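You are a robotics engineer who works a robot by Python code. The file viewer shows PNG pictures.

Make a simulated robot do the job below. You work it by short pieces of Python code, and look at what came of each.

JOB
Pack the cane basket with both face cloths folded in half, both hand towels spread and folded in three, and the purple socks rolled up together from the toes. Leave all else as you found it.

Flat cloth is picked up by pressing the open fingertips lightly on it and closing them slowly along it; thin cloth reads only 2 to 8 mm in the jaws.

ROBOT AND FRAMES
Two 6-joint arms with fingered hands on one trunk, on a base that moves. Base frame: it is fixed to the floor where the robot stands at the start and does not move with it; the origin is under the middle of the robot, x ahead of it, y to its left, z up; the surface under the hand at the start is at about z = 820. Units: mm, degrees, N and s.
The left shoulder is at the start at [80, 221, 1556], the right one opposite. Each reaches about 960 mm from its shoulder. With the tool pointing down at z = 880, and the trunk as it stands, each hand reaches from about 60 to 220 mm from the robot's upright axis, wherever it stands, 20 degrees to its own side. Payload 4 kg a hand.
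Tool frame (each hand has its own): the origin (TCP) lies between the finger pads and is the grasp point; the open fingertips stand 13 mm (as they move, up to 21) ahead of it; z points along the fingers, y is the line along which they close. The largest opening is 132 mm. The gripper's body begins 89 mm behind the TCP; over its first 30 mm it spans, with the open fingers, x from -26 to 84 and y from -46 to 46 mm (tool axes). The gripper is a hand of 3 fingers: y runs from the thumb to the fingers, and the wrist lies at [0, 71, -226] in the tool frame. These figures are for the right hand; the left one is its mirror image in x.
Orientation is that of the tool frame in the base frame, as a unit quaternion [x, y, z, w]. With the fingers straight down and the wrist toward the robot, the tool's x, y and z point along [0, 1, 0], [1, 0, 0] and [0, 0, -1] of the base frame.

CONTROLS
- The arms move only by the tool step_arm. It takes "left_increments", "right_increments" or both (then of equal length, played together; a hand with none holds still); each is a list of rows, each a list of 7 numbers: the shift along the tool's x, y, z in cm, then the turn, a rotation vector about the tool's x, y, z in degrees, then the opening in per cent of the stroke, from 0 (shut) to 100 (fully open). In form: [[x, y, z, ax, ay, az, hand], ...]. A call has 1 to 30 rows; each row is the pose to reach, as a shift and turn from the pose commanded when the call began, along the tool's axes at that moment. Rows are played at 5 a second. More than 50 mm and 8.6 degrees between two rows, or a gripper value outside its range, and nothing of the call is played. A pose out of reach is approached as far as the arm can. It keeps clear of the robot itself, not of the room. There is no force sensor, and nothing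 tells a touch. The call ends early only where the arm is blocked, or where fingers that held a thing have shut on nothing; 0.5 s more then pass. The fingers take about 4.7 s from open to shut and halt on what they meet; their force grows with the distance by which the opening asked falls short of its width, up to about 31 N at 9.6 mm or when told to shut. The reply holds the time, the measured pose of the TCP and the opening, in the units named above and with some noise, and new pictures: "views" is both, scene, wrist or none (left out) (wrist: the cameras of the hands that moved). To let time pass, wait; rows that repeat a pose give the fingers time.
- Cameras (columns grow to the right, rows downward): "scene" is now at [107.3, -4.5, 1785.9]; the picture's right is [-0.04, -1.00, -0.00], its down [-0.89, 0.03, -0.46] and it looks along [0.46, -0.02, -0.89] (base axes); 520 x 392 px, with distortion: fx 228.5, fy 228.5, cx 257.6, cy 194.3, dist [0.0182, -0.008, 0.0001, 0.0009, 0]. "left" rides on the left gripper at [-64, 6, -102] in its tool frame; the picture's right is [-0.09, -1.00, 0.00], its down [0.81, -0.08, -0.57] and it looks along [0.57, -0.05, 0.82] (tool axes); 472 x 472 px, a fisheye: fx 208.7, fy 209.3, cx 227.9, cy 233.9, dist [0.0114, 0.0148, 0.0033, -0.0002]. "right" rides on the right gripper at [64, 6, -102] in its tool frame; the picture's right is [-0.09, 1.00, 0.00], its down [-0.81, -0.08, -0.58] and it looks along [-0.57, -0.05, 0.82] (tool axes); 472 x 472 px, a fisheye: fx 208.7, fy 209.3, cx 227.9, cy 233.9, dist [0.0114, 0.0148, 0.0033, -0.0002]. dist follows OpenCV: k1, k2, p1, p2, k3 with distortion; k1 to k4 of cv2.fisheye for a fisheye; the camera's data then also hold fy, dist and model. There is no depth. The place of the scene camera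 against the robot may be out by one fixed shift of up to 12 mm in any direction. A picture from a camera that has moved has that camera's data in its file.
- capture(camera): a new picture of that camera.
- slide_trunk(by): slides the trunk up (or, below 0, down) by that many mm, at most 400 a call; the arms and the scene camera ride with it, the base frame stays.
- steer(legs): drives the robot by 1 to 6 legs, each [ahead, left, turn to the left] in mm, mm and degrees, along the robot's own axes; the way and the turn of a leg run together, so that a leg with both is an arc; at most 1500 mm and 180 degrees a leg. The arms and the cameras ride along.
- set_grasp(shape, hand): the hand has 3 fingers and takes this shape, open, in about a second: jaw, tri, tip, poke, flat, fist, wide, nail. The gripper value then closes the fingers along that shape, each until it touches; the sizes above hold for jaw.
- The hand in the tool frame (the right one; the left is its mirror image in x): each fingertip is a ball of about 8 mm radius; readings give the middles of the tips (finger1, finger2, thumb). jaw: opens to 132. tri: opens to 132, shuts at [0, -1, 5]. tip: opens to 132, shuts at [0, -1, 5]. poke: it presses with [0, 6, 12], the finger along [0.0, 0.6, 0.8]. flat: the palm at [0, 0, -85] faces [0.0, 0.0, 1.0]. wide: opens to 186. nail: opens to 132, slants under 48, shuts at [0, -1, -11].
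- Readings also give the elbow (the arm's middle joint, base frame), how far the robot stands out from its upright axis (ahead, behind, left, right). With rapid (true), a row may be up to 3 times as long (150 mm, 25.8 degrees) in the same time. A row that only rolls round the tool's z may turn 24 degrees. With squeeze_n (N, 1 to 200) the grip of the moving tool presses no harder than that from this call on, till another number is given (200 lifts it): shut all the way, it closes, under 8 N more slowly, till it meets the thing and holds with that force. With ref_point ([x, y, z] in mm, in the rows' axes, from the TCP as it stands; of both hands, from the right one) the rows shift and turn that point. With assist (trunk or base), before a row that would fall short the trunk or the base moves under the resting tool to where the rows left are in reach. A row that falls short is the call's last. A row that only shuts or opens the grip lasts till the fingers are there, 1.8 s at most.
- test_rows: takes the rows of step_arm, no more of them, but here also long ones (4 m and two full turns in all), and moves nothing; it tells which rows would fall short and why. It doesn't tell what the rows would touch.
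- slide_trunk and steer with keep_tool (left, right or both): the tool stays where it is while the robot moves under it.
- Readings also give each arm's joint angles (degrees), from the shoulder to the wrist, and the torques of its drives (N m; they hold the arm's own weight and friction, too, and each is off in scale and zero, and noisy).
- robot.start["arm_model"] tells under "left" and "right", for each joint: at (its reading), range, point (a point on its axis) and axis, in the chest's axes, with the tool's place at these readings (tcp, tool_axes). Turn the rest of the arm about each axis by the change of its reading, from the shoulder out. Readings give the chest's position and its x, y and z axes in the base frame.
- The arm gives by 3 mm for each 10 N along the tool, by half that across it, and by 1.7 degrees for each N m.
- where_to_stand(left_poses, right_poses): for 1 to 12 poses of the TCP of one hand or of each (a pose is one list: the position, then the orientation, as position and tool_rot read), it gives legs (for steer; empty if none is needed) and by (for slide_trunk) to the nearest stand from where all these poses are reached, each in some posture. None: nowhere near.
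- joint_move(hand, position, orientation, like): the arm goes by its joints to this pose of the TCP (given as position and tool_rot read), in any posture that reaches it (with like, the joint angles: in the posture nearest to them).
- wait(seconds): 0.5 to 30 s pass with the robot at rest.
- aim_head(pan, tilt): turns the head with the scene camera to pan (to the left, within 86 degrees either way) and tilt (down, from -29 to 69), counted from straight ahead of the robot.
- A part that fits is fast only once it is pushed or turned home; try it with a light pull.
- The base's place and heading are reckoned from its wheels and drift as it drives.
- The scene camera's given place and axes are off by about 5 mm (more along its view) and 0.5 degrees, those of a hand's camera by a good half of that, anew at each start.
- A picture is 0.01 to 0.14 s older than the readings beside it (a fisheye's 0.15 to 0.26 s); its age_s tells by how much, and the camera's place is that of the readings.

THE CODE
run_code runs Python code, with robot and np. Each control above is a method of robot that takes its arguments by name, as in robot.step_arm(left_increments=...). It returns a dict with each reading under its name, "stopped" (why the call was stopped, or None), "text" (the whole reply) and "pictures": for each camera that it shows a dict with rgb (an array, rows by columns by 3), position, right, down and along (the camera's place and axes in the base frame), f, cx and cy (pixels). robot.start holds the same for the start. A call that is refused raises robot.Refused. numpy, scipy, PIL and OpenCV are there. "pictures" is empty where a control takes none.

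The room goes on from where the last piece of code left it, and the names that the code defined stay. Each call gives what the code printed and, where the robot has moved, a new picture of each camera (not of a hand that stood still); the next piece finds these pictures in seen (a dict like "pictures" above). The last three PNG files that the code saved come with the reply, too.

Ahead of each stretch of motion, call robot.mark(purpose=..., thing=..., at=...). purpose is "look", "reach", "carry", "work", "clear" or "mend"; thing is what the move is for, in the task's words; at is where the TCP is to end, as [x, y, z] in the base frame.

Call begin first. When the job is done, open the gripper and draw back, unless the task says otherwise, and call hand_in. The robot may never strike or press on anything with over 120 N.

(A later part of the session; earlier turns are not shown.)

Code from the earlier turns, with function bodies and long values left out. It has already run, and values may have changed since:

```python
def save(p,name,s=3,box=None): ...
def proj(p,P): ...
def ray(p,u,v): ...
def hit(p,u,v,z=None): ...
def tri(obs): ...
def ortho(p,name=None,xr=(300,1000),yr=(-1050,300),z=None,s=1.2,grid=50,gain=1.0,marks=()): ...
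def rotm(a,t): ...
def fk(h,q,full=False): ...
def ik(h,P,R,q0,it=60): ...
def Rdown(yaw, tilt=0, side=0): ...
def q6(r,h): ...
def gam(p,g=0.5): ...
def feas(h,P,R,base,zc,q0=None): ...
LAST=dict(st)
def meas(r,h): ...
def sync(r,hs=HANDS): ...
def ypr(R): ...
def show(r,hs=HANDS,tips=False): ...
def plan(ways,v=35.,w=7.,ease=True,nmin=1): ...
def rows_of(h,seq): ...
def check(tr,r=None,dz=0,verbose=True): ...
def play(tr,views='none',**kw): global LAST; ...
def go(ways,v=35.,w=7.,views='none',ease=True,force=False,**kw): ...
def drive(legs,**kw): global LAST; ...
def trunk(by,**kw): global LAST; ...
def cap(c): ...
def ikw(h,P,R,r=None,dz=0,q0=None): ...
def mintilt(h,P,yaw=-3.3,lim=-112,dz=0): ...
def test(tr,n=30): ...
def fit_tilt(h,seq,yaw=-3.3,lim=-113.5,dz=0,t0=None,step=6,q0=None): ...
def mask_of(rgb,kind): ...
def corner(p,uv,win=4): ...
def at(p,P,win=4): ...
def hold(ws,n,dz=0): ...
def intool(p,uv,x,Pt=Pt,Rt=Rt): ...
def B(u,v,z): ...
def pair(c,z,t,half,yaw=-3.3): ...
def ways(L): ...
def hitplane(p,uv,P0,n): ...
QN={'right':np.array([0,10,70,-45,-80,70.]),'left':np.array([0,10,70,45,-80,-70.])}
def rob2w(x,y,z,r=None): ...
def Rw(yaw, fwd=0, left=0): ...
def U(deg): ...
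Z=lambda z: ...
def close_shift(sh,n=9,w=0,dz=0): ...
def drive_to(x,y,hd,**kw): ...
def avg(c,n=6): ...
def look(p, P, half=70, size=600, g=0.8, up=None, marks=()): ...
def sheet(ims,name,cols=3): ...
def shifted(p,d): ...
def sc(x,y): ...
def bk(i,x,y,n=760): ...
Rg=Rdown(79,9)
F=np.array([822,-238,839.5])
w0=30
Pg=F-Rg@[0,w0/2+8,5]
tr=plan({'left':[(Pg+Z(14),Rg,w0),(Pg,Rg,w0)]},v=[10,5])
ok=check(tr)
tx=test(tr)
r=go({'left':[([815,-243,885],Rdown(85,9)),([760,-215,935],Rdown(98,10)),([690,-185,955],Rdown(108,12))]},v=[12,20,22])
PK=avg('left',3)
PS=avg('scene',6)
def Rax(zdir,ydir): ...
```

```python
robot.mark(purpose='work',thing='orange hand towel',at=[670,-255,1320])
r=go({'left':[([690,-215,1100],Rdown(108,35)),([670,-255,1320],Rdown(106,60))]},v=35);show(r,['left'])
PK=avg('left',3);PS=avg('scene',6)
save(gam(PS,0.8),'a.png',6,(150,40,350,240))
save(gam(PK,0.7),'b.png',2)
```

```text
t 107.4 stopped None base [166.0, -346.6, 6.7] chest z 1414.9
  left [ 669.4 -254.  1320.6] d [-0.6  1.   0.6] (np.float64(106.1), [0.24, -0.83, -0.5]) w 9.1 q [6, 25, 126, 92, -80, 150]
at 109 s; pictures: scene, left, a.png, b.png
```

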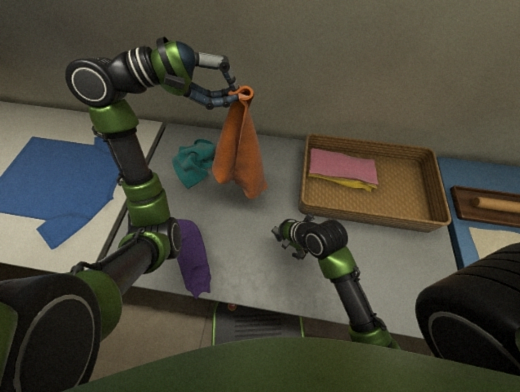

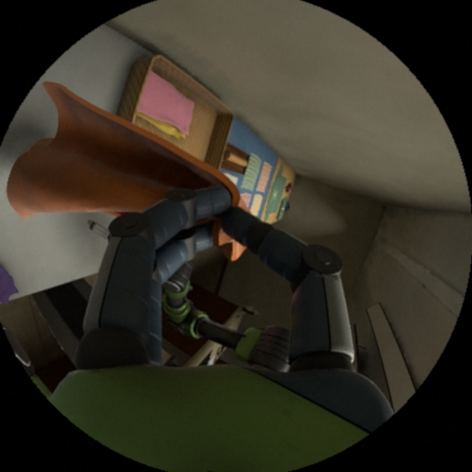

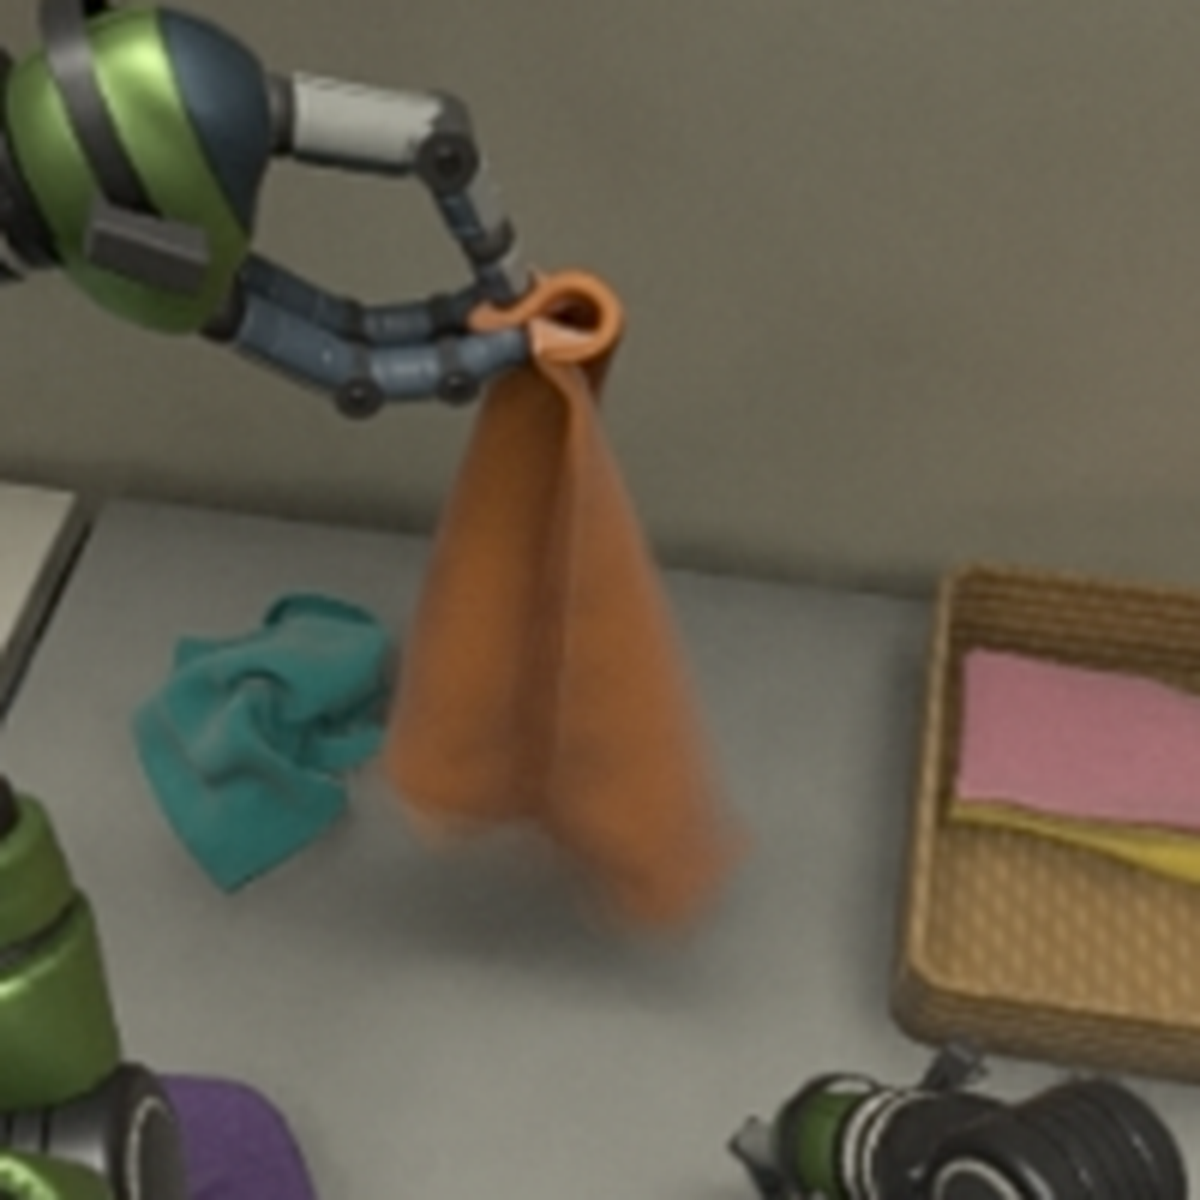

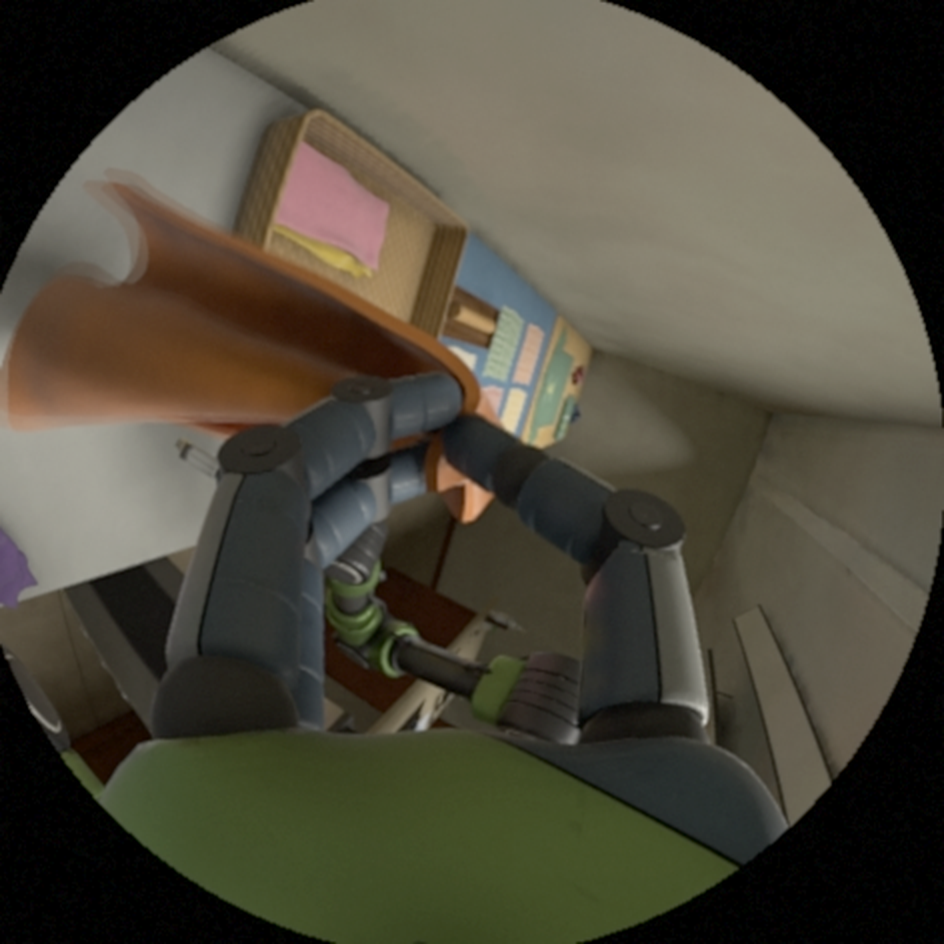

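```python
PK=avg('left',2);PS=avg('scene',3);PR=avg('right',2)
V=[look(PS,[660,-262,1090],230,780,up=[1,0,0]),look(PK,[660,-262,1050],200,780,up=[1,0,0])]
sheet([v[0] for v in V],'a.png',2)
V2=[look(PS,[665,-262,1315],55,700,up=[1,0,0]),look(PK,[665,-262,1315],55,700,up=[0,0,1])]
sheet([v[0] for v in V2],'b.png',2)
save(gam(PR,0.7),'c.png',1.5)
```

```text
at 113 s; pictures: a.png, b.png, c.png
```

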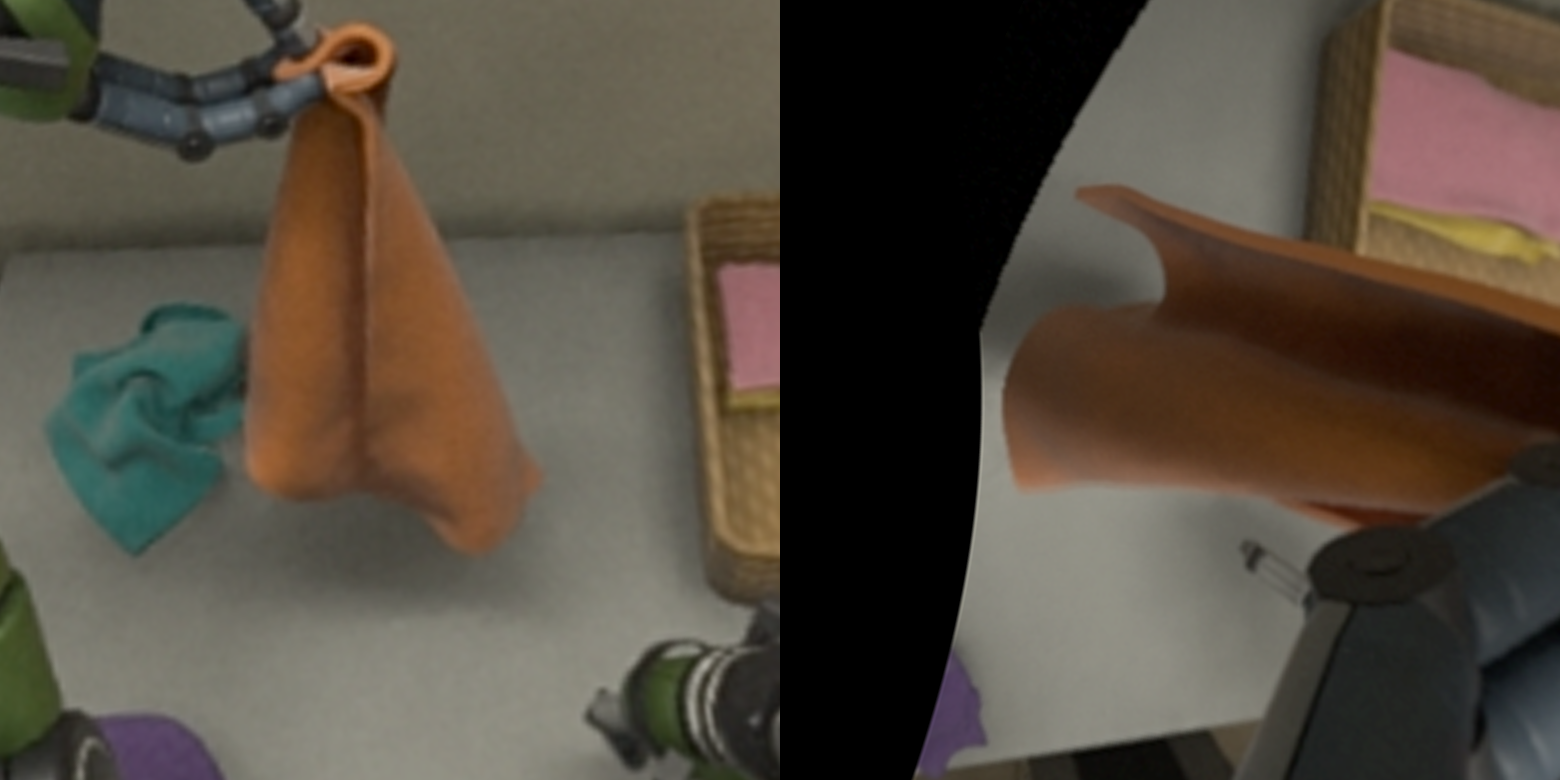

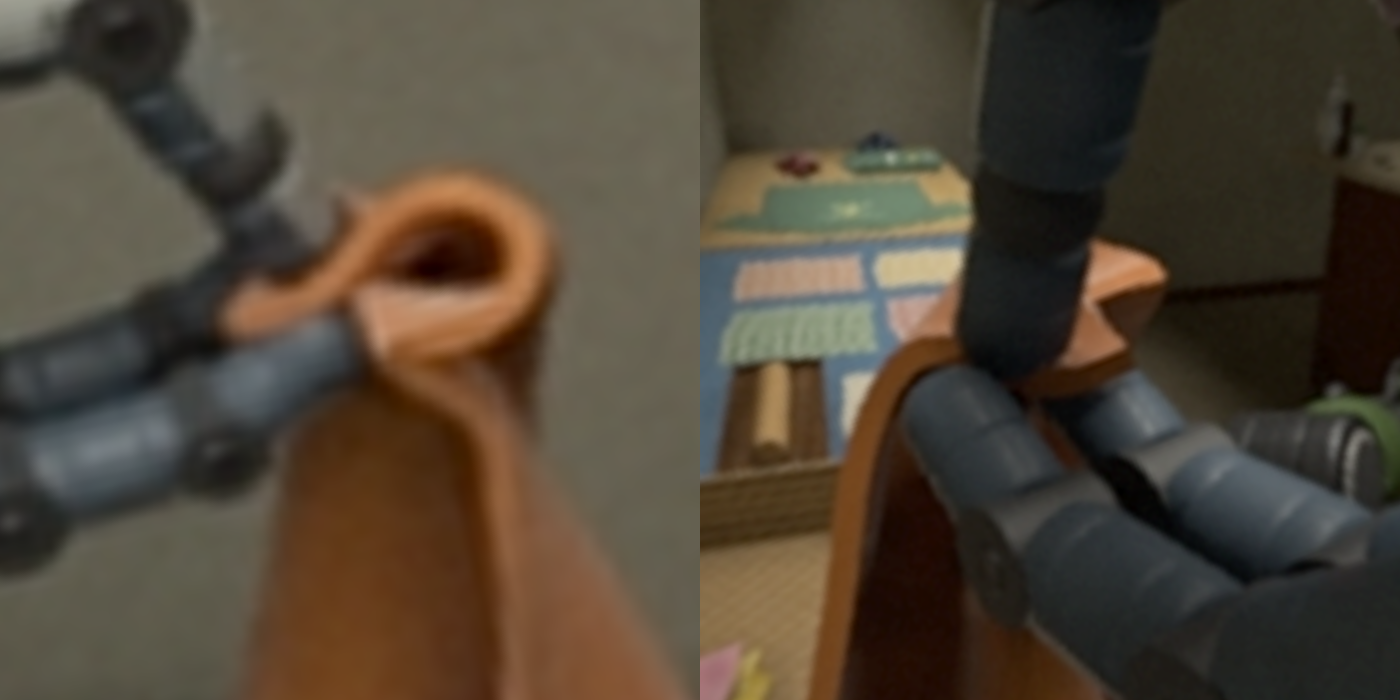

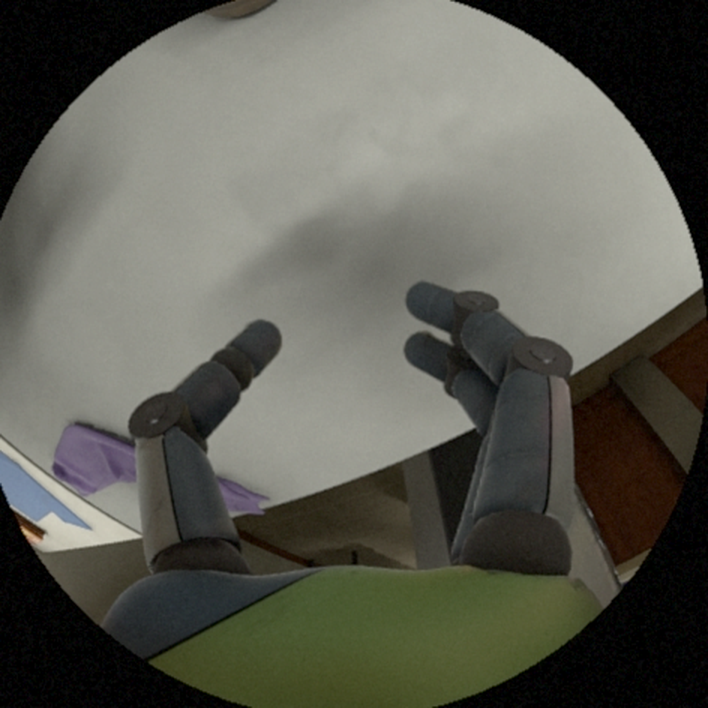

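```python
def bk(i,x,y,n=780): return V[i][1](x%n,y%n)
def sc(x,y,i=0,n=780):
    p,u,v=bk(i,x,y,n);return shifted(p,[-7,-5,0]),u,v
Pl=meas(LAST,'left')[0]
for a in [(543,475),(485,552),(250,465),(365,490)]:
    for b in [(1078,192),(1120,186),(1020,487),(1280,503)]:
        X,e=tri([sc(*a),bk(1,*b)]);print(a,b,X.round(),e,round(np.linalg.norm(X-Pl)))
```

```text
(543, 475) (1078, 192) [ 833. -332.  643.] [30.3, 30.3] 702
(543, 475) (1120, 186) [ 829. -352.  668.] [8.7, 8.7] 679
(543, 475) (1020, 487) [ 615. -271. 1020.] [82.7, 82.7] 306
(543, 475) (1280, 503) [ 599. -341. 1053.] [14.7, 14.7] 289
(485, 552) (1078, 192) [ 821. -307.  564.] [17.0, 17.0] 774
(485, 552) (1120, 186) [ 802. -323.  639.] [37.8, 37.8] 698
(485, 552) (1020, 487) [ 599. -254.  953.] [58.8, 58.8] 375
(485, 552) (1280, 503) [ 580. -326. 1033.] [12.8, 12.8] 309
(250, 465) (1078, 192) [ 723. -189.  984.] [57.4, 57.4] 347
(250, 465) (1120, 186) [ 712. -200. 1020.] [66.0, 66.0] 308
(250, 465) (1020, 487) [ 621. -181. 1070.] [1.5, 1.5] 266
(250, 465) (1280, 503) [ 604. -233. 1150.] [44.0, 44.0] 184
(365, 490) (1078, 192) [ 766. -235.  831.] [36.0, 36.0] 499
(365, 490) (1120, 186) [ 752. -248.  879.] [49.2, 49.2] 449
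(365, 490) (1020, 487) [ 616. -215. 1022.] [28.2, 28.2] 306
(365, 490) (1280, 503) [ 598. -275. 1102.] [26.4, 26.4] 231
at 113 s; pictures: none, as the robot has not moved
```

```python
p,u,v=bk(1,1078,192);d=ray(p,u,v)
for D in (250,280,310,350,450):
    ts=np.linspace(50,700,1300);X=p['position']+ts[:,None]*d;i=np.abs(np.linalg.norm(X-Pl,axis=1)-D).argmin();print(D,X[i].round())
def Rside(head,pitch,roll):
    # fingers along heading/pitch(down); roll 0: tool y points down-ish/back, +90: camera on top for the right hand
    z=U(head)*np.cos(np.radians(pitch))-Z(np.sin(np.radians(pitch)));y=-U(head)*np.sin(np.radians(pitch))-Z(np.cos(np.radians(pitch)))
    return Rax(z,y)@rotm([0,0,1],np.radians(roll))
print(Rside(90,0,90).round(2))
for P in ([640,-440,1040],[720,-310,1040]):
  for head in (30,60,90):
    for pitch in (0,30,55):
        print(P,head,pitch,[(ro,)+(lambda qe:(qe[0][3:].round().astype(int).tolist(),round(qe[1])))(ikw('right',P,Rside(head,pitch,ro),q0=QN['right'])) for ro in (-90,-45,0,45,90)])
```

```text
250 [ 750. -208. 1089.]
280 [ 755. -215. 1057.]
310 [ 760. -222. 1026.]
350 [ 766. -230.  985.]
450 [ 782. -252.  885.]
[[ 0. -1.  0.]
 [-0.  0.  1.]
 [-1. -0.  0.]]
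[640, -440, 1040] 30 0 [(-90, [90, -85, 3], 0), (-45, [120, -77, 24], 0), (0, [154, -57, 34], 0), (45, [164, -41, 31], 139), (90, [88, 35, 172], 41)]
[640, -440, 1040] 30 30 [(-90, [67, -94, 45], 0), (-45, [85, -68, 67], 0), (0, [96, -29, 89], 0), (45, [-44, -36, 172], 320), (90, [-26, -73, 172], 374)]
[640, -440, 1040] 30 55 [(-90, [57, -112, 76], 0), (-45, [56, -80, 105], 0), (0, [31, -49, 152], 0), (45, [-21, -63, 172], 197), (90, [-34, -100, 172], 312)]
[640, -440, 1040] 60 0 [(-90, [94, -115, 8], 24), (-45, [118, -108, 45], 0), (0, [131, -84, 77], 0), (45, [130, -53, 112], 0), (90, [87, -33, 172], 45)]
[640, -440, 1040] 60 30 [(-90, [80, -115, 37], 53), (-45, [95, -104, 71], 0), (0, [97, -76, 102], 0), (45, [77, -47, 148], 0), (90, [27, -56, 172], 199)]
[640, -440, 1040] 60 55 [(-90, [71, -115, 61], 109), (-45, [76, -109, 94], 0), (0, [66, -81, 126], 0), (45, [34, -62, 172], 13), (90, [-2, -85, 172], 221)]
[640, -440, 1040] 90 0 [(-90, [95, -115, 6], 181), (-45, [123, -115, 57], 94), (0, [130, -106, 96], 0), (45, [118, -80, 135], 0), (90, [88, -70, 172], 57)]
[640, -440, 1040] 90 30 [(-90, [86, -115, 28], 201), (-45, [104, -115, 74], 75), (0, [104, -104, 108], 0), (45, [88, -81, 146], 0), (90, [56, -77, 172], 93)]
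[640, -440, 1040] 90 55 [(-90, [79, -115, 47], 242), (-45, [88, -115, 87], 91), (0, [82, -107, 118], 0), (45, [61, -87, 154], 0), (90, [28, -86, 172], 108)]
[720, -310, 1040] 30 0 [(-90, [86, -56, 7], 0), (-45, [129, -50, 9], 0), (0, [164, -46, 3], 52), (45, [164, -55, 5], 242), (90, [95, 52, 172], 1)]
[720, -310, 1040] 30 30 [(-90, [55, -74, 57], 0), (-45, [70, -42, 79], 0), (0, [28, -5, 152], 0), (45, [-56, -51, 172], 340), (90, [-44, -83, 172], 411)]
[720, -310, 1040] 30 55 [(-90, [47, -98, 84], 0), (-45, [40, -66, 119], 0), (0, [3, -46, 172], 22), (45, [-35, -70, 172], 237), (90, [-42, -100, 172], 352)]
[720, -310, 1040] 60 0 [(-90, [91, -98, 6], 0), (-45, [117, -88, 34], 0), (0, [139, -65, 59], 0), (45, [155, -32, 81], 0), (90, [43, -13, 172], 213)]
[720, -310, 1040] 60 30 [(-90, [72, -106, 40], 0), (-45, [88, -83, 70], 0), (0, [91, -51, 102], 0), (45, [47, -25, 172], 7), (90, [-1, -61, 172], 301)]
[720, -310, 1040] 60 55 [(-90, [61, -115, 63], 23), (-45, [66, -92, 97], 0), (0, [51, -64, 136], 0), (45, [11, -57, 172], 93), (90, [-16, -85, 172], 270)]
[720, -310, 1040] 90 0 [(-90, [89, -115, -2], 72), (-45, [116, -115, 43], 21), (0, [130, -93, 82], 0), (45, [123, -62, 123], 0), (90, [84, -47, 172], 64)]
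[720, -310, 1040] 90 30 [(-90, [75, -115, 24], 94), (-45, [96, -113, 66], 0), (0, [99, -86, 102], 0), (45, [81, -60, 147], 0), (90, [41, -62, 172], 145)]
[720, -310, 1040] 90 55 [(-90, [63, -115, 41], 142), (-45, [78, -115, 82], 9), (0, [73, -90, 118], 0), (45, [49, -71, 162], 0), (90, [14, -79, 172], 159)]
at 113 s; pictures: none, as the robot has not moved
```

```python
robot.mark(purpose='reach',thing='orange hand towel',at=[530,-375,1010])
tr=plan({'right':[([530,-375,1010],Rside(48,25,-40),40)]},v=30);ok=check(tr);tx=test(tr);print(tx)
if ok and 'every row' in tx:
    r=play(tr);show(r,['right'])
    PR=avg('right',2);PS=avg('scene',3);PK=avg('left',2)
    V=[look(PS,[660,-262,1090],230,780,up=[1,0,0]),look(PR,[660,-250,1060],230,780,g=0.65)]
    sheet([v[0] for v in V],'a.png',2)
```

```text
right rows 12 maxerr 0 at 3 qmin [-18, -42, 127, 22, -80, 53] qmax [14, -32, 139, 97, -55, 147] maxdq 12.0
right hand would fall short: row 10, 11, 12 (row 10: the arm would meet the robot's body; short by 5.0 mm and 3.0 degrees; the last pose is in reach with the trunk moved by 150.0 mm; with assist the robot looks for a place from which the rows are in reach)
right fingertips at the last pose, as now bent (base frame): [[550.0, -397.0, 992.0], [532.0, -389.0, 979.0], [523.0, -349.0, 1032.0]]
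at 114 s; pictures: scene
```

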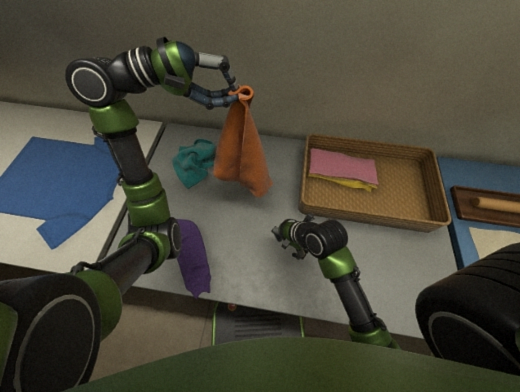

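```python
robot.mark(purpose='reach',thing='orange hand towel',at=[590,-415,1005])
tr=plan({'right':[([590,-415,1005],Rside(55,30,-25),40)]},v=30);ok=check(tr);tx=test(tr);print(tx)
if ok and 'every row' in tx:
    r=play(tr);show(r,['right'])
    PR=avg('right',2);PS=avg('scene',3);PK=avg('left',2)
    V=[look(PS,[660,-262,1090],230,780,up=[1,0,0]),look(PR,[660,-250,1060],260,780,g=0.65)]
    sheet([v[0] for v in V],'a.png',2)
```

```text
right rows 11 maxerr 0 at 2 qmin [-17, -34, 121, 23, -86, 75] qmax [23, -24, 137, 97, -65, 146] maxdq 11.0
right hand would fall short: row 7, 8, 9, 10, 11 (row 7: the arm would meet the robot's body; short by 11.0 mm and 5.0 degrees; the last pose is in reach with the trunk moved by -100.0 mm; with assist the robot looks for a place from which the rows are in reach)
right fingertips at the last pose, as now bent (base frame): [[605.0, -435.0, 981.0], [585.0, -426.0, 973.0], [589.0, -391.0, 1030.0]]
at 114 s; pictures: scene
```

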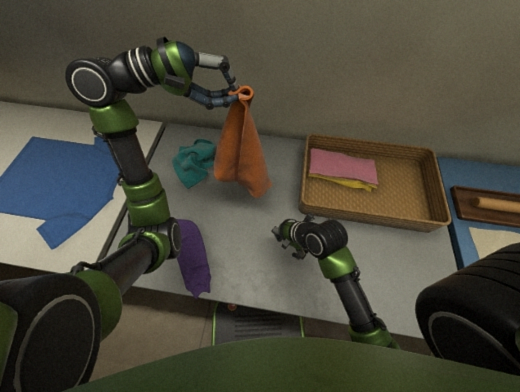

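```python
def elbow_in(h,q):
    P,R,ax,pt=fk(h,q,True);e=pt[2];s=1 if h=='left' else -1
    return 221-s*e[1],e[0]
def camdir(h,R): return R@np.array([-0.57 if h=='right' else 0.57,-0.05,0.82])
def campos(h,P,R): return np.array(P)+R@np.array([64 if h=='right' else -64,6,-102])
res=[]
tgt=np.array([640,-260,1010])
for P in ([600,-400,1000],[640,-420,1000],[600,-380,1040],[640,-400,960]):
  for head in (30,45,60,75):
    for pitch in (25,40,55):
      for ro in (-60,-40,-20,0,20):
        R=Rside(head,pitch,ro);q,e=ikw('right',P,R,q0=QN['right'])
        if e>1 or abs(q[4])>110 or abs(q[5])>165: continue
        ei=elbow_in('right',q);d=tgt-campos('right',P,R);d/=np.linalg.norm(d)
        dt=R.T@d;a=np.degrees(np.arccos(d@camdir('right',R)))
        if ei[0]<25: res.append((round(a),P,head,pitch,ro,q.round().astype(int).tolist(),round(ei[0]),dt.round(2).tolist()))
for x in sorted(res)[:25]: print(x)
```

```text
(2, [600, -380, 1040], 30, 25, 0, [-18, -38, 130, 160, -14, 21], -62, [-0.59, -0.08, 0.8])
(5, [600, -380, 1040], 45, 25, 20, [-4, -36, 130, 115, -22, 86], -13, [-0.5, -0.02, 0.87])
(5, [600, -380, 1040], 45, 40, 20, [-8, -33, 138, 48, -24, 150], -21, [-0.54, -0.13, 0.83])
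(6, [600, -400, 1000], 45, 25, 20, [3, -36, 123, 120, -32, 81], 12, [-0.57, -0.15, 0.8])
(7, [600, -380, 1040], 45, 25, 0, [3, -34, 128, 108, -42, 79], 11, [-0.48, -0.11, 0.87])
(8, [600, -380, 1040], 30, 25, -20, [-9, -37, 130, 111, -29, 54], -29, [-0.56, -0.19, 0.81])
(8, [600, -380, 1040], 30, 40, 0, [-19, -35, 139, 18, -14, 163], -57, [-0.6, -0.18, 0.78])
(11, [600, -380, 1040], 45, 25, -20, [8, -31, 127, 101, -59, 71], 25, [-0.44, -0.18, 0.88])
(11, [600, -380, 1040], 45, 40, 0, [0, -31, 137, 71, -40, 115], 0, [-0.49, -0.23, 0.84])
(12, [600, -400, 1000], 30, 25, 0, [-10, -38, 124, 148, -23, 33], -35, [-0.63, -0.23, 0.74])
(12, [600, -380, 1040], 60, 40, 20, [6, -27, 135, 72, -50, 131], 16, [-0.43, -0.21, 0.88])
(12, [640, -420, 1000], 75, 25, 20, [23, -13, 108, 102, -77, 111], 19, [-0.46, -0.22, 0.86])
(13, [600, -400, 1000], 45, 40, 20, [-1, -35, 132, 70, -26, 127], -1, [-0.62, -0.25, 0.74])
(14, [600, -380, 1040], 30, 25, -40, [-2, -35, 131, 94, -46, 56], -4, [-0.49, -0.29, 0.82])
(14, [600, -380, 1040], 30, 40, -20, [-10, -34, 139, 59, -30, 109], -30, [-0.53, -0.29, 0.8])
(14, [640, -420, 1000], 45, 40, 20, [6, -28, 129, 70, -34, 128], 17, [-0.73, -0.16, 0.67])
(16, [600, -380, 1040], 60, 55, 20, [-1, -21, 140, 45, -59, 152], 0, [-0.48, -0.32, 0.82])
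(16, [640, -400, 960], 45, 25, 20, [4, -29, 113, 123, -34, 77], 12, [-0.72, -0.21, 0.66])
(17, [600, -380, 1040], 45, 40, -20, [5, -28, 136, 76, -58, 97], 13, [-0.41, -0.3, 0.86])
(17, [600, -380, 1040], 45, 55, 0, [-6, -24, 142, 40, -53, 144], -10, [-0.5, -0.34, 0.8])
(17, [600, -380, 1040], 60, 40, 0, [10, -23, 132, 81, -65, 111], 21, [-0.37, -0.26, 0.89])
(17, [640, -420, 1000], 30, 25, 0, [0, -33, 121, 127, -28, 56], 2, [-0.75, -0.18, 0.63])
(17, [640, -420, 1000], 75, 40, 20, [20, -12, 117, 84, -76, 121], 15, [-0.51, -0.34, 0.79])
(18, [600, -400, 1000], 30, 25, -20, [-1, -37, 124, 116, -38, 49], -2, [-0.55, -0.36, 0.75])
(18, [600, -400, 1000], 30, 40, 0, [-12, -37, 133, 63, -13, 118], -38, [-0.65, -0.32, 0.69])
at 114 s; pictures: none, as the robot has not moved
```

```python
robot.mark(purpose='reach',thing='orange hand towel',at=[615,-405,1020])
tr=plan({'right':[([615,-405,1020],Rside(52,38,10),40)]},v=30);ok=check(tr);tx=test(tr);print(tx)
if ok and 'every row' in tx:
    r=play(tr);show(r,['right'])
    PR=avg('right',2);PS=avg('scene',3);PK=avg('left',2)
    V=[look(PS,[660,-262,1090],230,780,up=[1,0,0]),look(PR,[660,-250,1040],260,780,g=0.65)]
    sheet([v[0] for v in V],'a.png',2)
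```

```text
right rows 10 maxerr 0 at 2 qmin [-16, -31, 130, 23, -69, 113] qmax [11, -28, 137, 81, -50, 148] maxdq 8.0
every row is in reach
right fingertips at the last pose, as now bent (base frame): [[609.0, -422.0, 990.0], [592.0, -405.0, 994.0], [634.0, -389.0, 1044.0]]
t 116.8 stopped None base [166.0, -346.6, 6.7] chest z 1414.9
  right [ 614.4 -404.3 1020.7] d [-0.6  0.7  0.7] (np.float64(-143.6), [0.49, 0.62, -0.62]) w 40.2 q [11, -29, 131, 81, -50, 113]
at 118 s; pictures: scene, right, a.png
```

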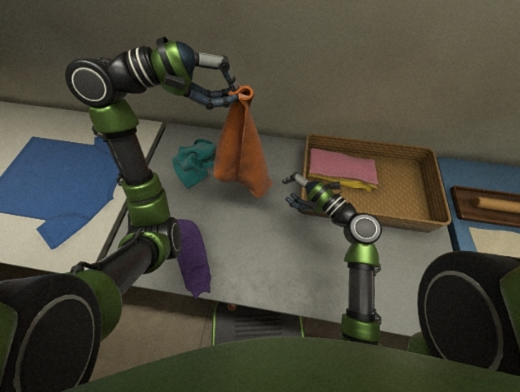

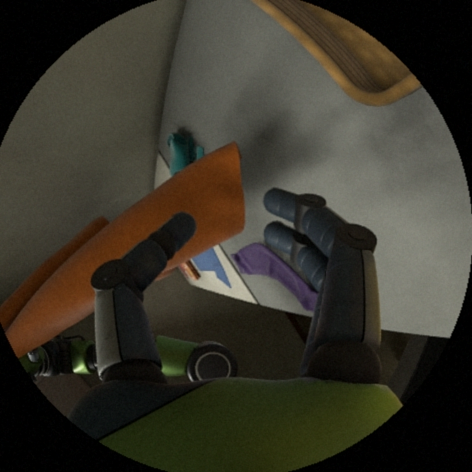

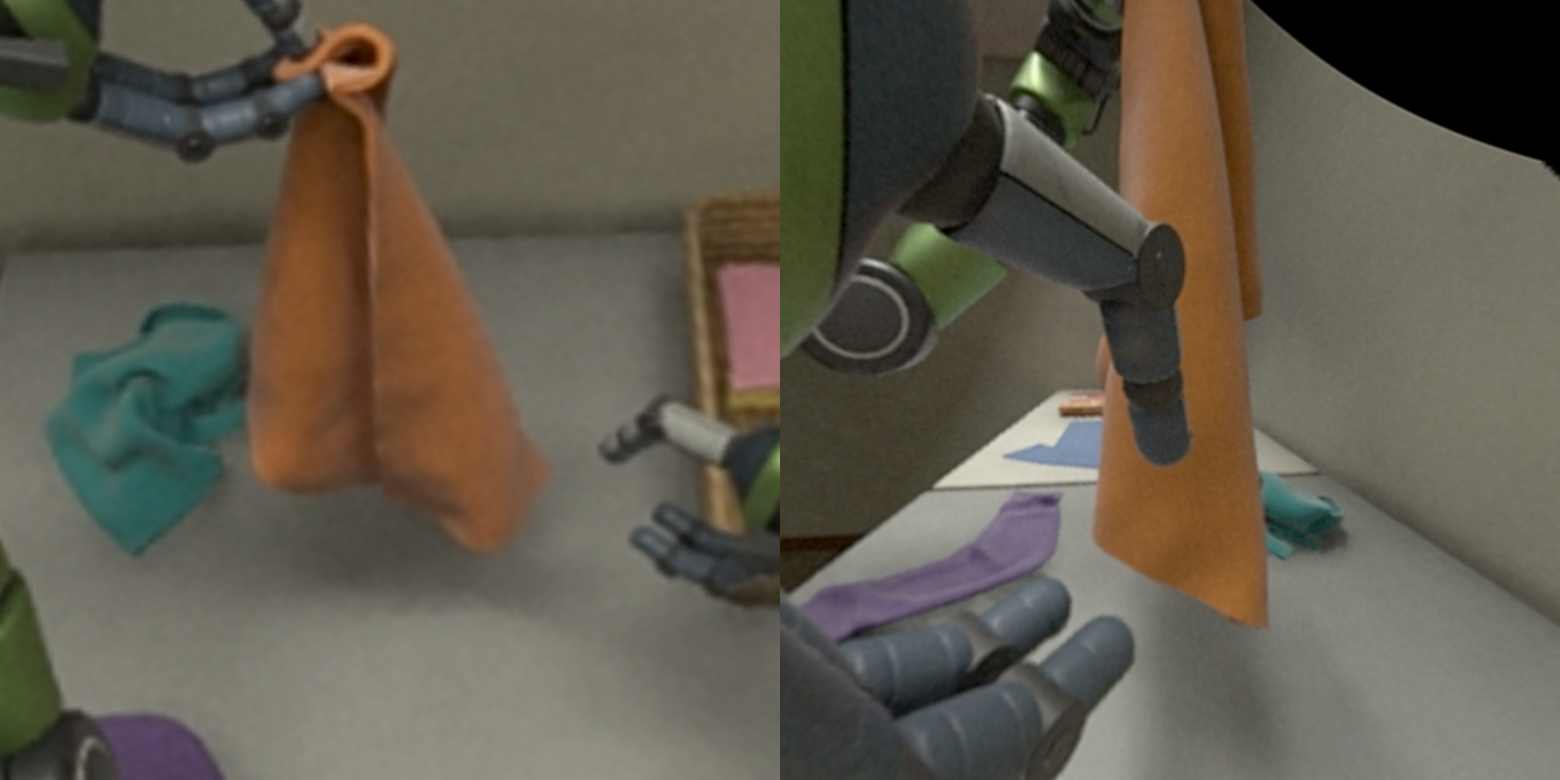

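```python
for a in [(550,472),(485,552),(255,475),(378,482)]:
    for b in [(1267,627),(1095,540),(1260,316),(1099,350)]:
        X,e=tri([sc(*a),bk(1,*b)])
        if e[0]<16: print(a,b,X.round(),e,round(np.linalg.norm(X-Pl)))
VK=look(PK,[660,-262,1050],200,780,up=[1,0,0],g=0.65)
for b in [(1078,192),(1120,186)]:
    X,e=tri([VK[1](b[0]-780,b[1]),bk(1,1260,316)]);print('far',X.round(),e,round(np.linalg.norm(X-Pl)))
sheet([VK[0],look(PS,[665,-280,980],110,780,up=[1,0,0])[0],look(PR,[690,-300,930],90,780,g=0.65)[0]],'a.png',3)
```

```text
(550, 472) (1267, 627) [ 679. -359.  945.] [3.6, 3.6] 391
(550, 472) (1095, 540) [ 622. -362. 1005.] [15.7, 15.7] 337
(550, 472) (1099, 350) [ 608. -357. 1066.] [4.1, 4.1] 281
(485, 552) (1095, 540) [ 607. -312.  969.] [2.4, 2.4] 362
(255, 475) (1267, 627) [816. -90. 731.] [3.9, 3.9] 630
(255, 475) (1099, 350) [ 616. -182. 1065.] [0.1, 0.1] 271
(378, 482) (1267, 627) [ 746. -222.  834.] [3.2, 3.2] 494
(378, 482) (1099, 350) [ 610. -256. 1064.] [4.1, 4.1] 263
far [ 746. -205. 1093.] [3.4, 3.4] 245
far [ 745. -221. 1094.] [8.4, 8.4] 242
at 118 s; pictures: none, as the robot has not moved
```

```python
robot.mark(purpose='work',thing='orange hand towel',at=[790,-110,990])
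tr=plan({'left':[([640,-255,1215],Rdown(106,48)),([715,-185,1095],Rdown(108,35)),([790,-110,985],Rdown(110,22))],
         'right':[([600,-415,1015],Rside(54,45,10),36),([605,-405,990],Rside(58,65,5),36),([615,-385,950],Rdown(-120,6),36)]},v=24);ok=check(tr);tx=test(tr);print(tx)
if ok and 'every row' in tx:
    r=play(tr);show(r)
    PR=avg('right',3);PS=avg('scene',5);PK=avg('left',2)
    ortho(PS,'a.png',xr=(500,950),yr=(-500,-50),z=826,s=2,gain=1.3);ortho(PR,'b.png',xr=(500,950),yr=(-500,-50),z=826,s=2,gain=1.6)
```

```text
left rows 19 maxerr 0 at 0 qmin [4, 14, 80, 62, -96, 107] qmax [9, 27, 128, 91, -81, 149] maxdq 5.0
right rows 19 maxerr 0 at 2 qmin [-10, -28, 125, 30, -82, 114] qmax [13, -7, 135, 80, -51, 143] maxdq 4.0
every row is in reach
left fingertips at the last pose, as now bent (base frame): [[799.0, -100.0, 980.0], [777.0, -108.0, 980.0], [791.0, -112.0, 987.0]]
right fingertips at the last pose, as now bent (base frame): [[611.0, -415.0, 942.0], [590.0, -403.0, 942.0], [629.0, -359.0, 949.0]]
t 121.9 stopped None base [166.1, -346.6, 6.7] chest z 1414.9
  left [ 789.2 -108.9  985.1] d [-0.8  1.1  0.1] (np.float64(110.0), [0.13, -0.36, -0.93]) w 8.6 q [9, 27, 82, 62, -95, 108] 
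  right [ 614.3 -384.1  950.4] d [-0.7  0.9  0.4] (np.float64(-119.9), [0.06, 0.09, -0.99]) w 36.3 q [-10, -8, 126, 29, -82, 143]
at 122 s; pictures: scene, right, left, a.png, b.png
```

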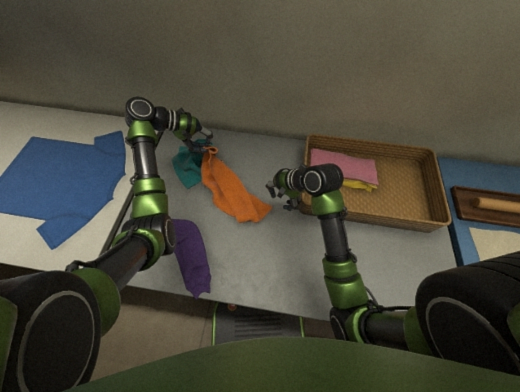

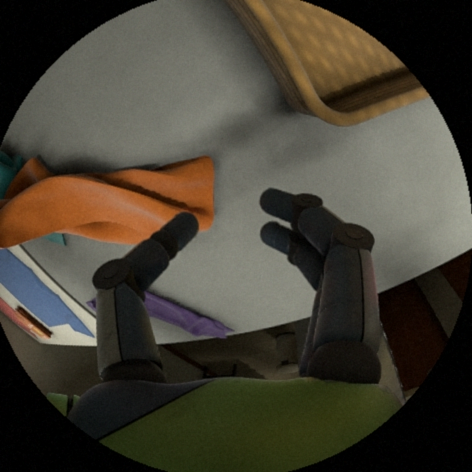

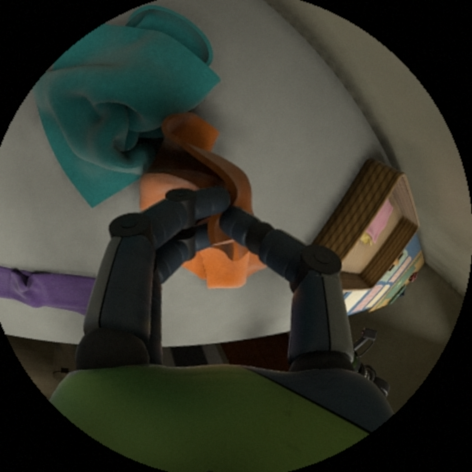

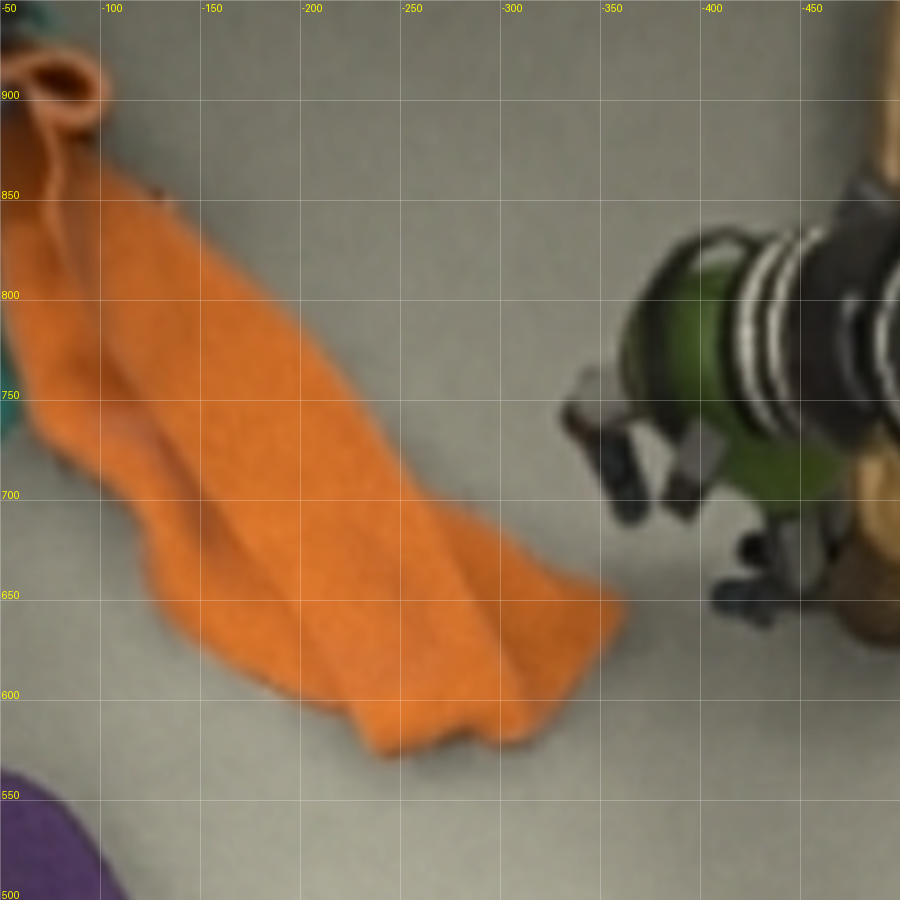

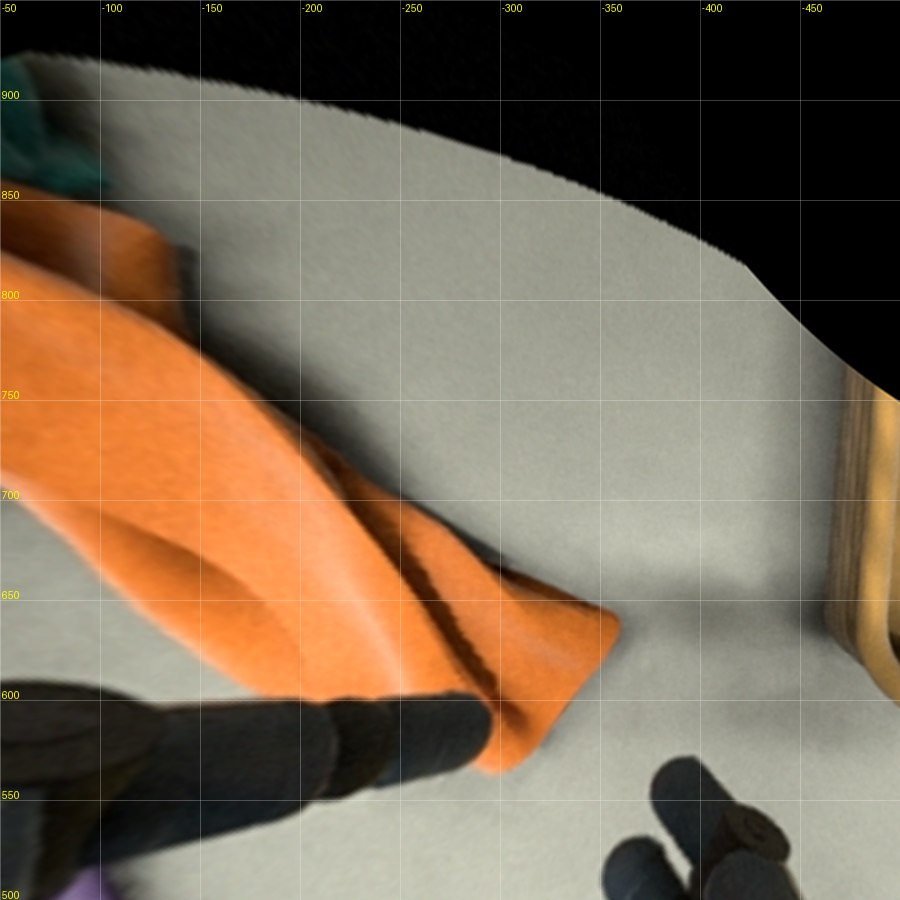

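```python
V=[look(PR,[625,-310,828],85,780,up=[1,0,0],g=0.7),look(PS,[625,-270,828],130,780,up=[1,0,0]),look(PK,[620,-260,828],130,780,up=[1,0,0],g=0.7),look(PK,[790,-140,850],100,780,up=[1,0,0],g=0.6)]
sheet([v[0] for v in V],'a.png',2)
```

```text
at 122 s; pictures: a.png
```

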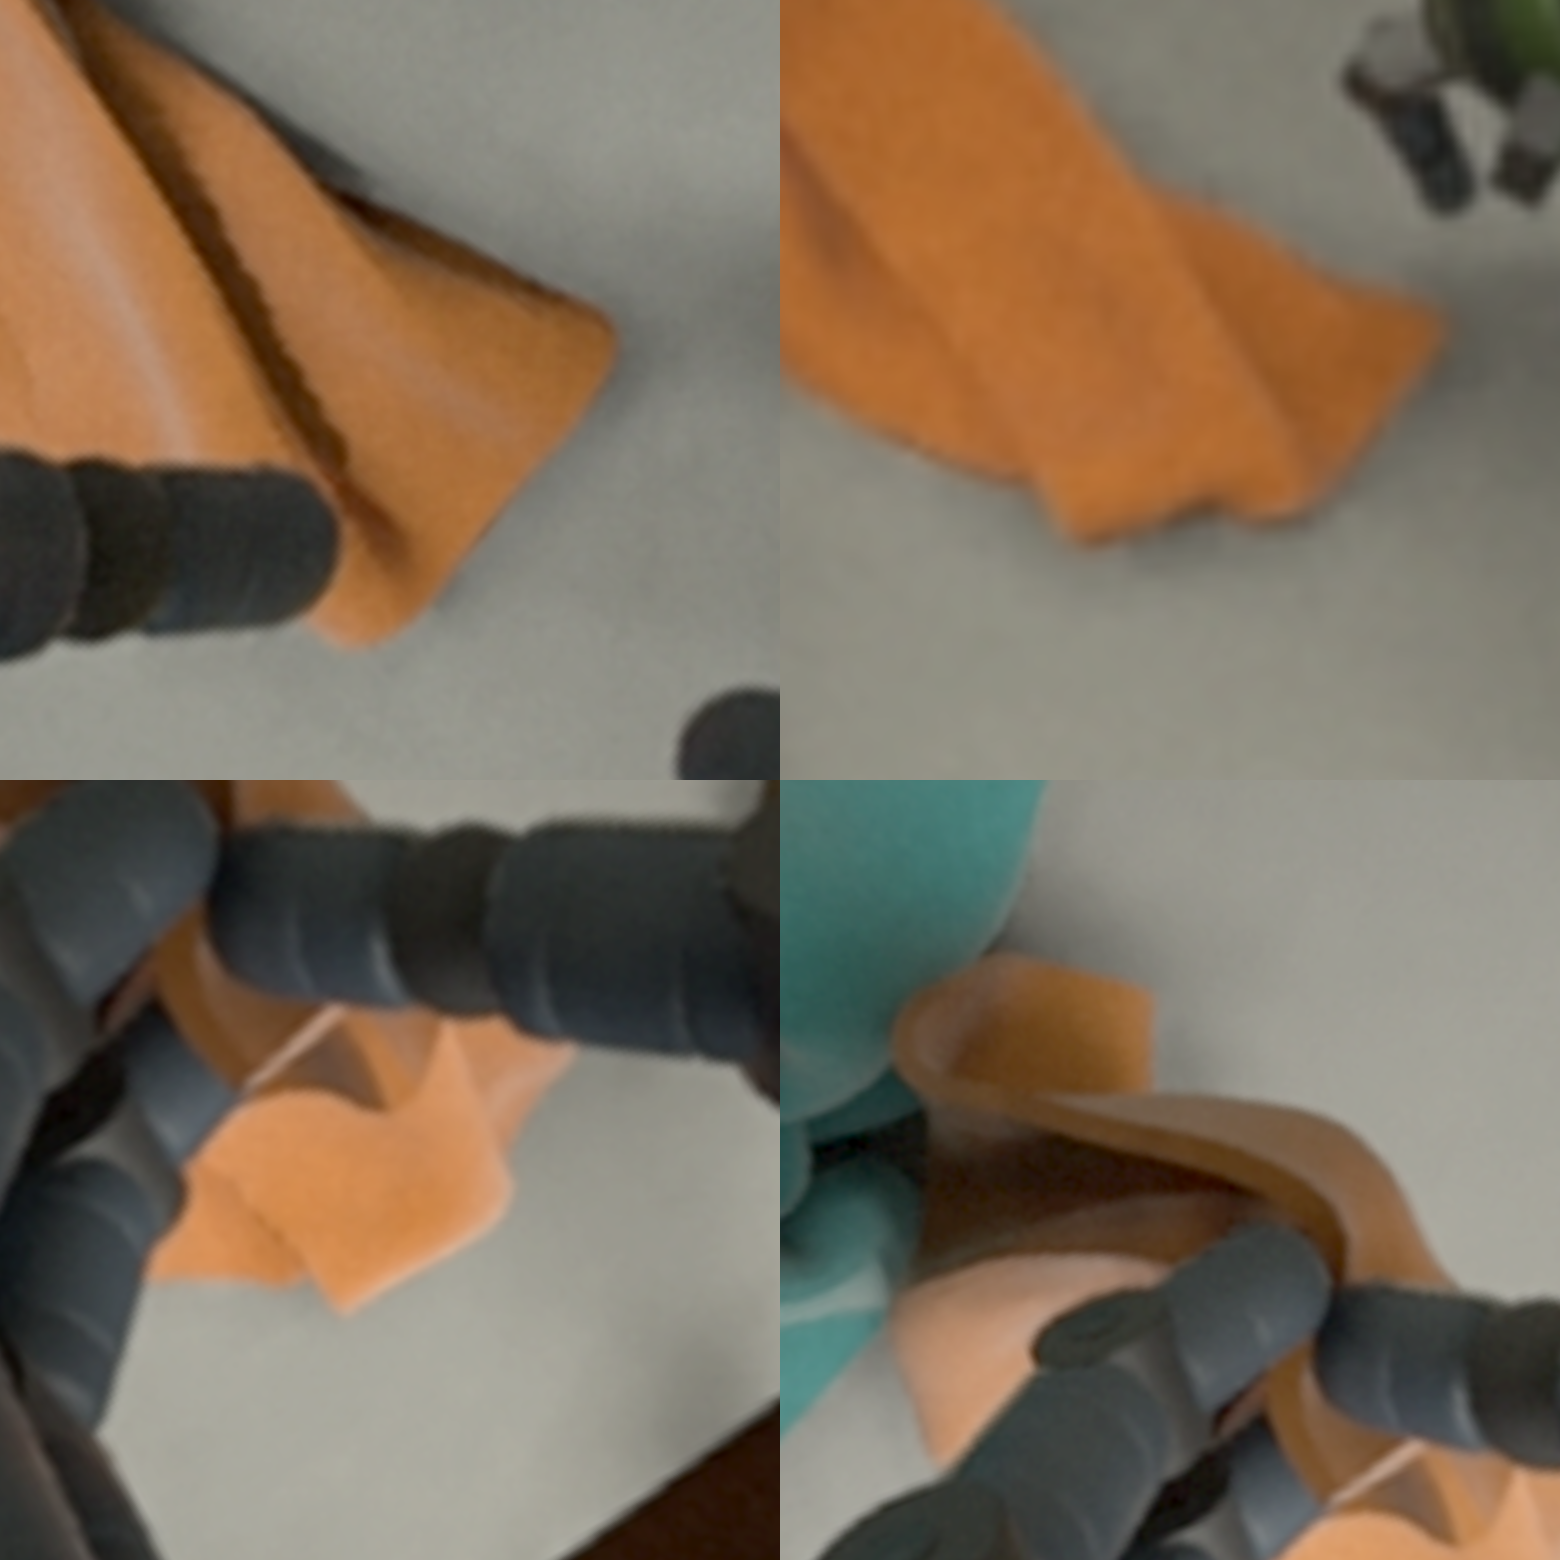

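```python
print(hit(*bk(2,345,1313),z=826).round(1),hit(*sc(1083,547,1),z=826).round(1),tri([bk(2,345,1313),sc(1083,547,1)]))
robot.mark(purpose='reach',thing='orange hand towel',at=[582,-250,838])
tr=plan({'right':[([590,-290,915],Rdown(-90,6),30),([580,-252,872],Rdown(-66,0),28)]},v=25);ok=check(tr);tx=test(tr);print(tx)
if ok and 'every row' in tx:
    r=play(tr);show(r,['right'])
    PR=avg('right',3)
    ortho(PR,'b.png',xr=(520,700),yr=(-380,-160),z=826,s=4,gain=1.6,grid=20)
    sheet([look(PR,[590,-255,828],70,780,up=[1,0,0],g=0.7)[0]],'a.png',1)
```

```text
[ 566.9 -241.1  826. ] [ 563.7 -246.5  826. ] (array([ 564.07808902, -244.90452771,  822.78349553]), [1.4, 1.4])
right rows 10 maxerr 0 at 0 qmin [-28, -7, 99, 31, -94, 108] qmax [-11, 6, 124, 40, -82, 141] maxdq 4.0
every row is in reach
right fingertips at the last pose, as now bent (base frame): [[602.0, -271.0, 867.0], [580.0, -281.0, 867.0], [569.0, -227.0, 868.0]]
t 124.9 stopped None base [166.0, -346.6, 6.7] chest z 1414.9
  right [ 580.2 -250.6  872.3] d [0.2 1.4 0.3] (np.float64(-66.0), [-0.0, -0.0, -1.0]) w 27.7 q [-29, 5, 100, 39, -94, 109]
at 125 s; pictures: scene, right, b.png, a.png
```

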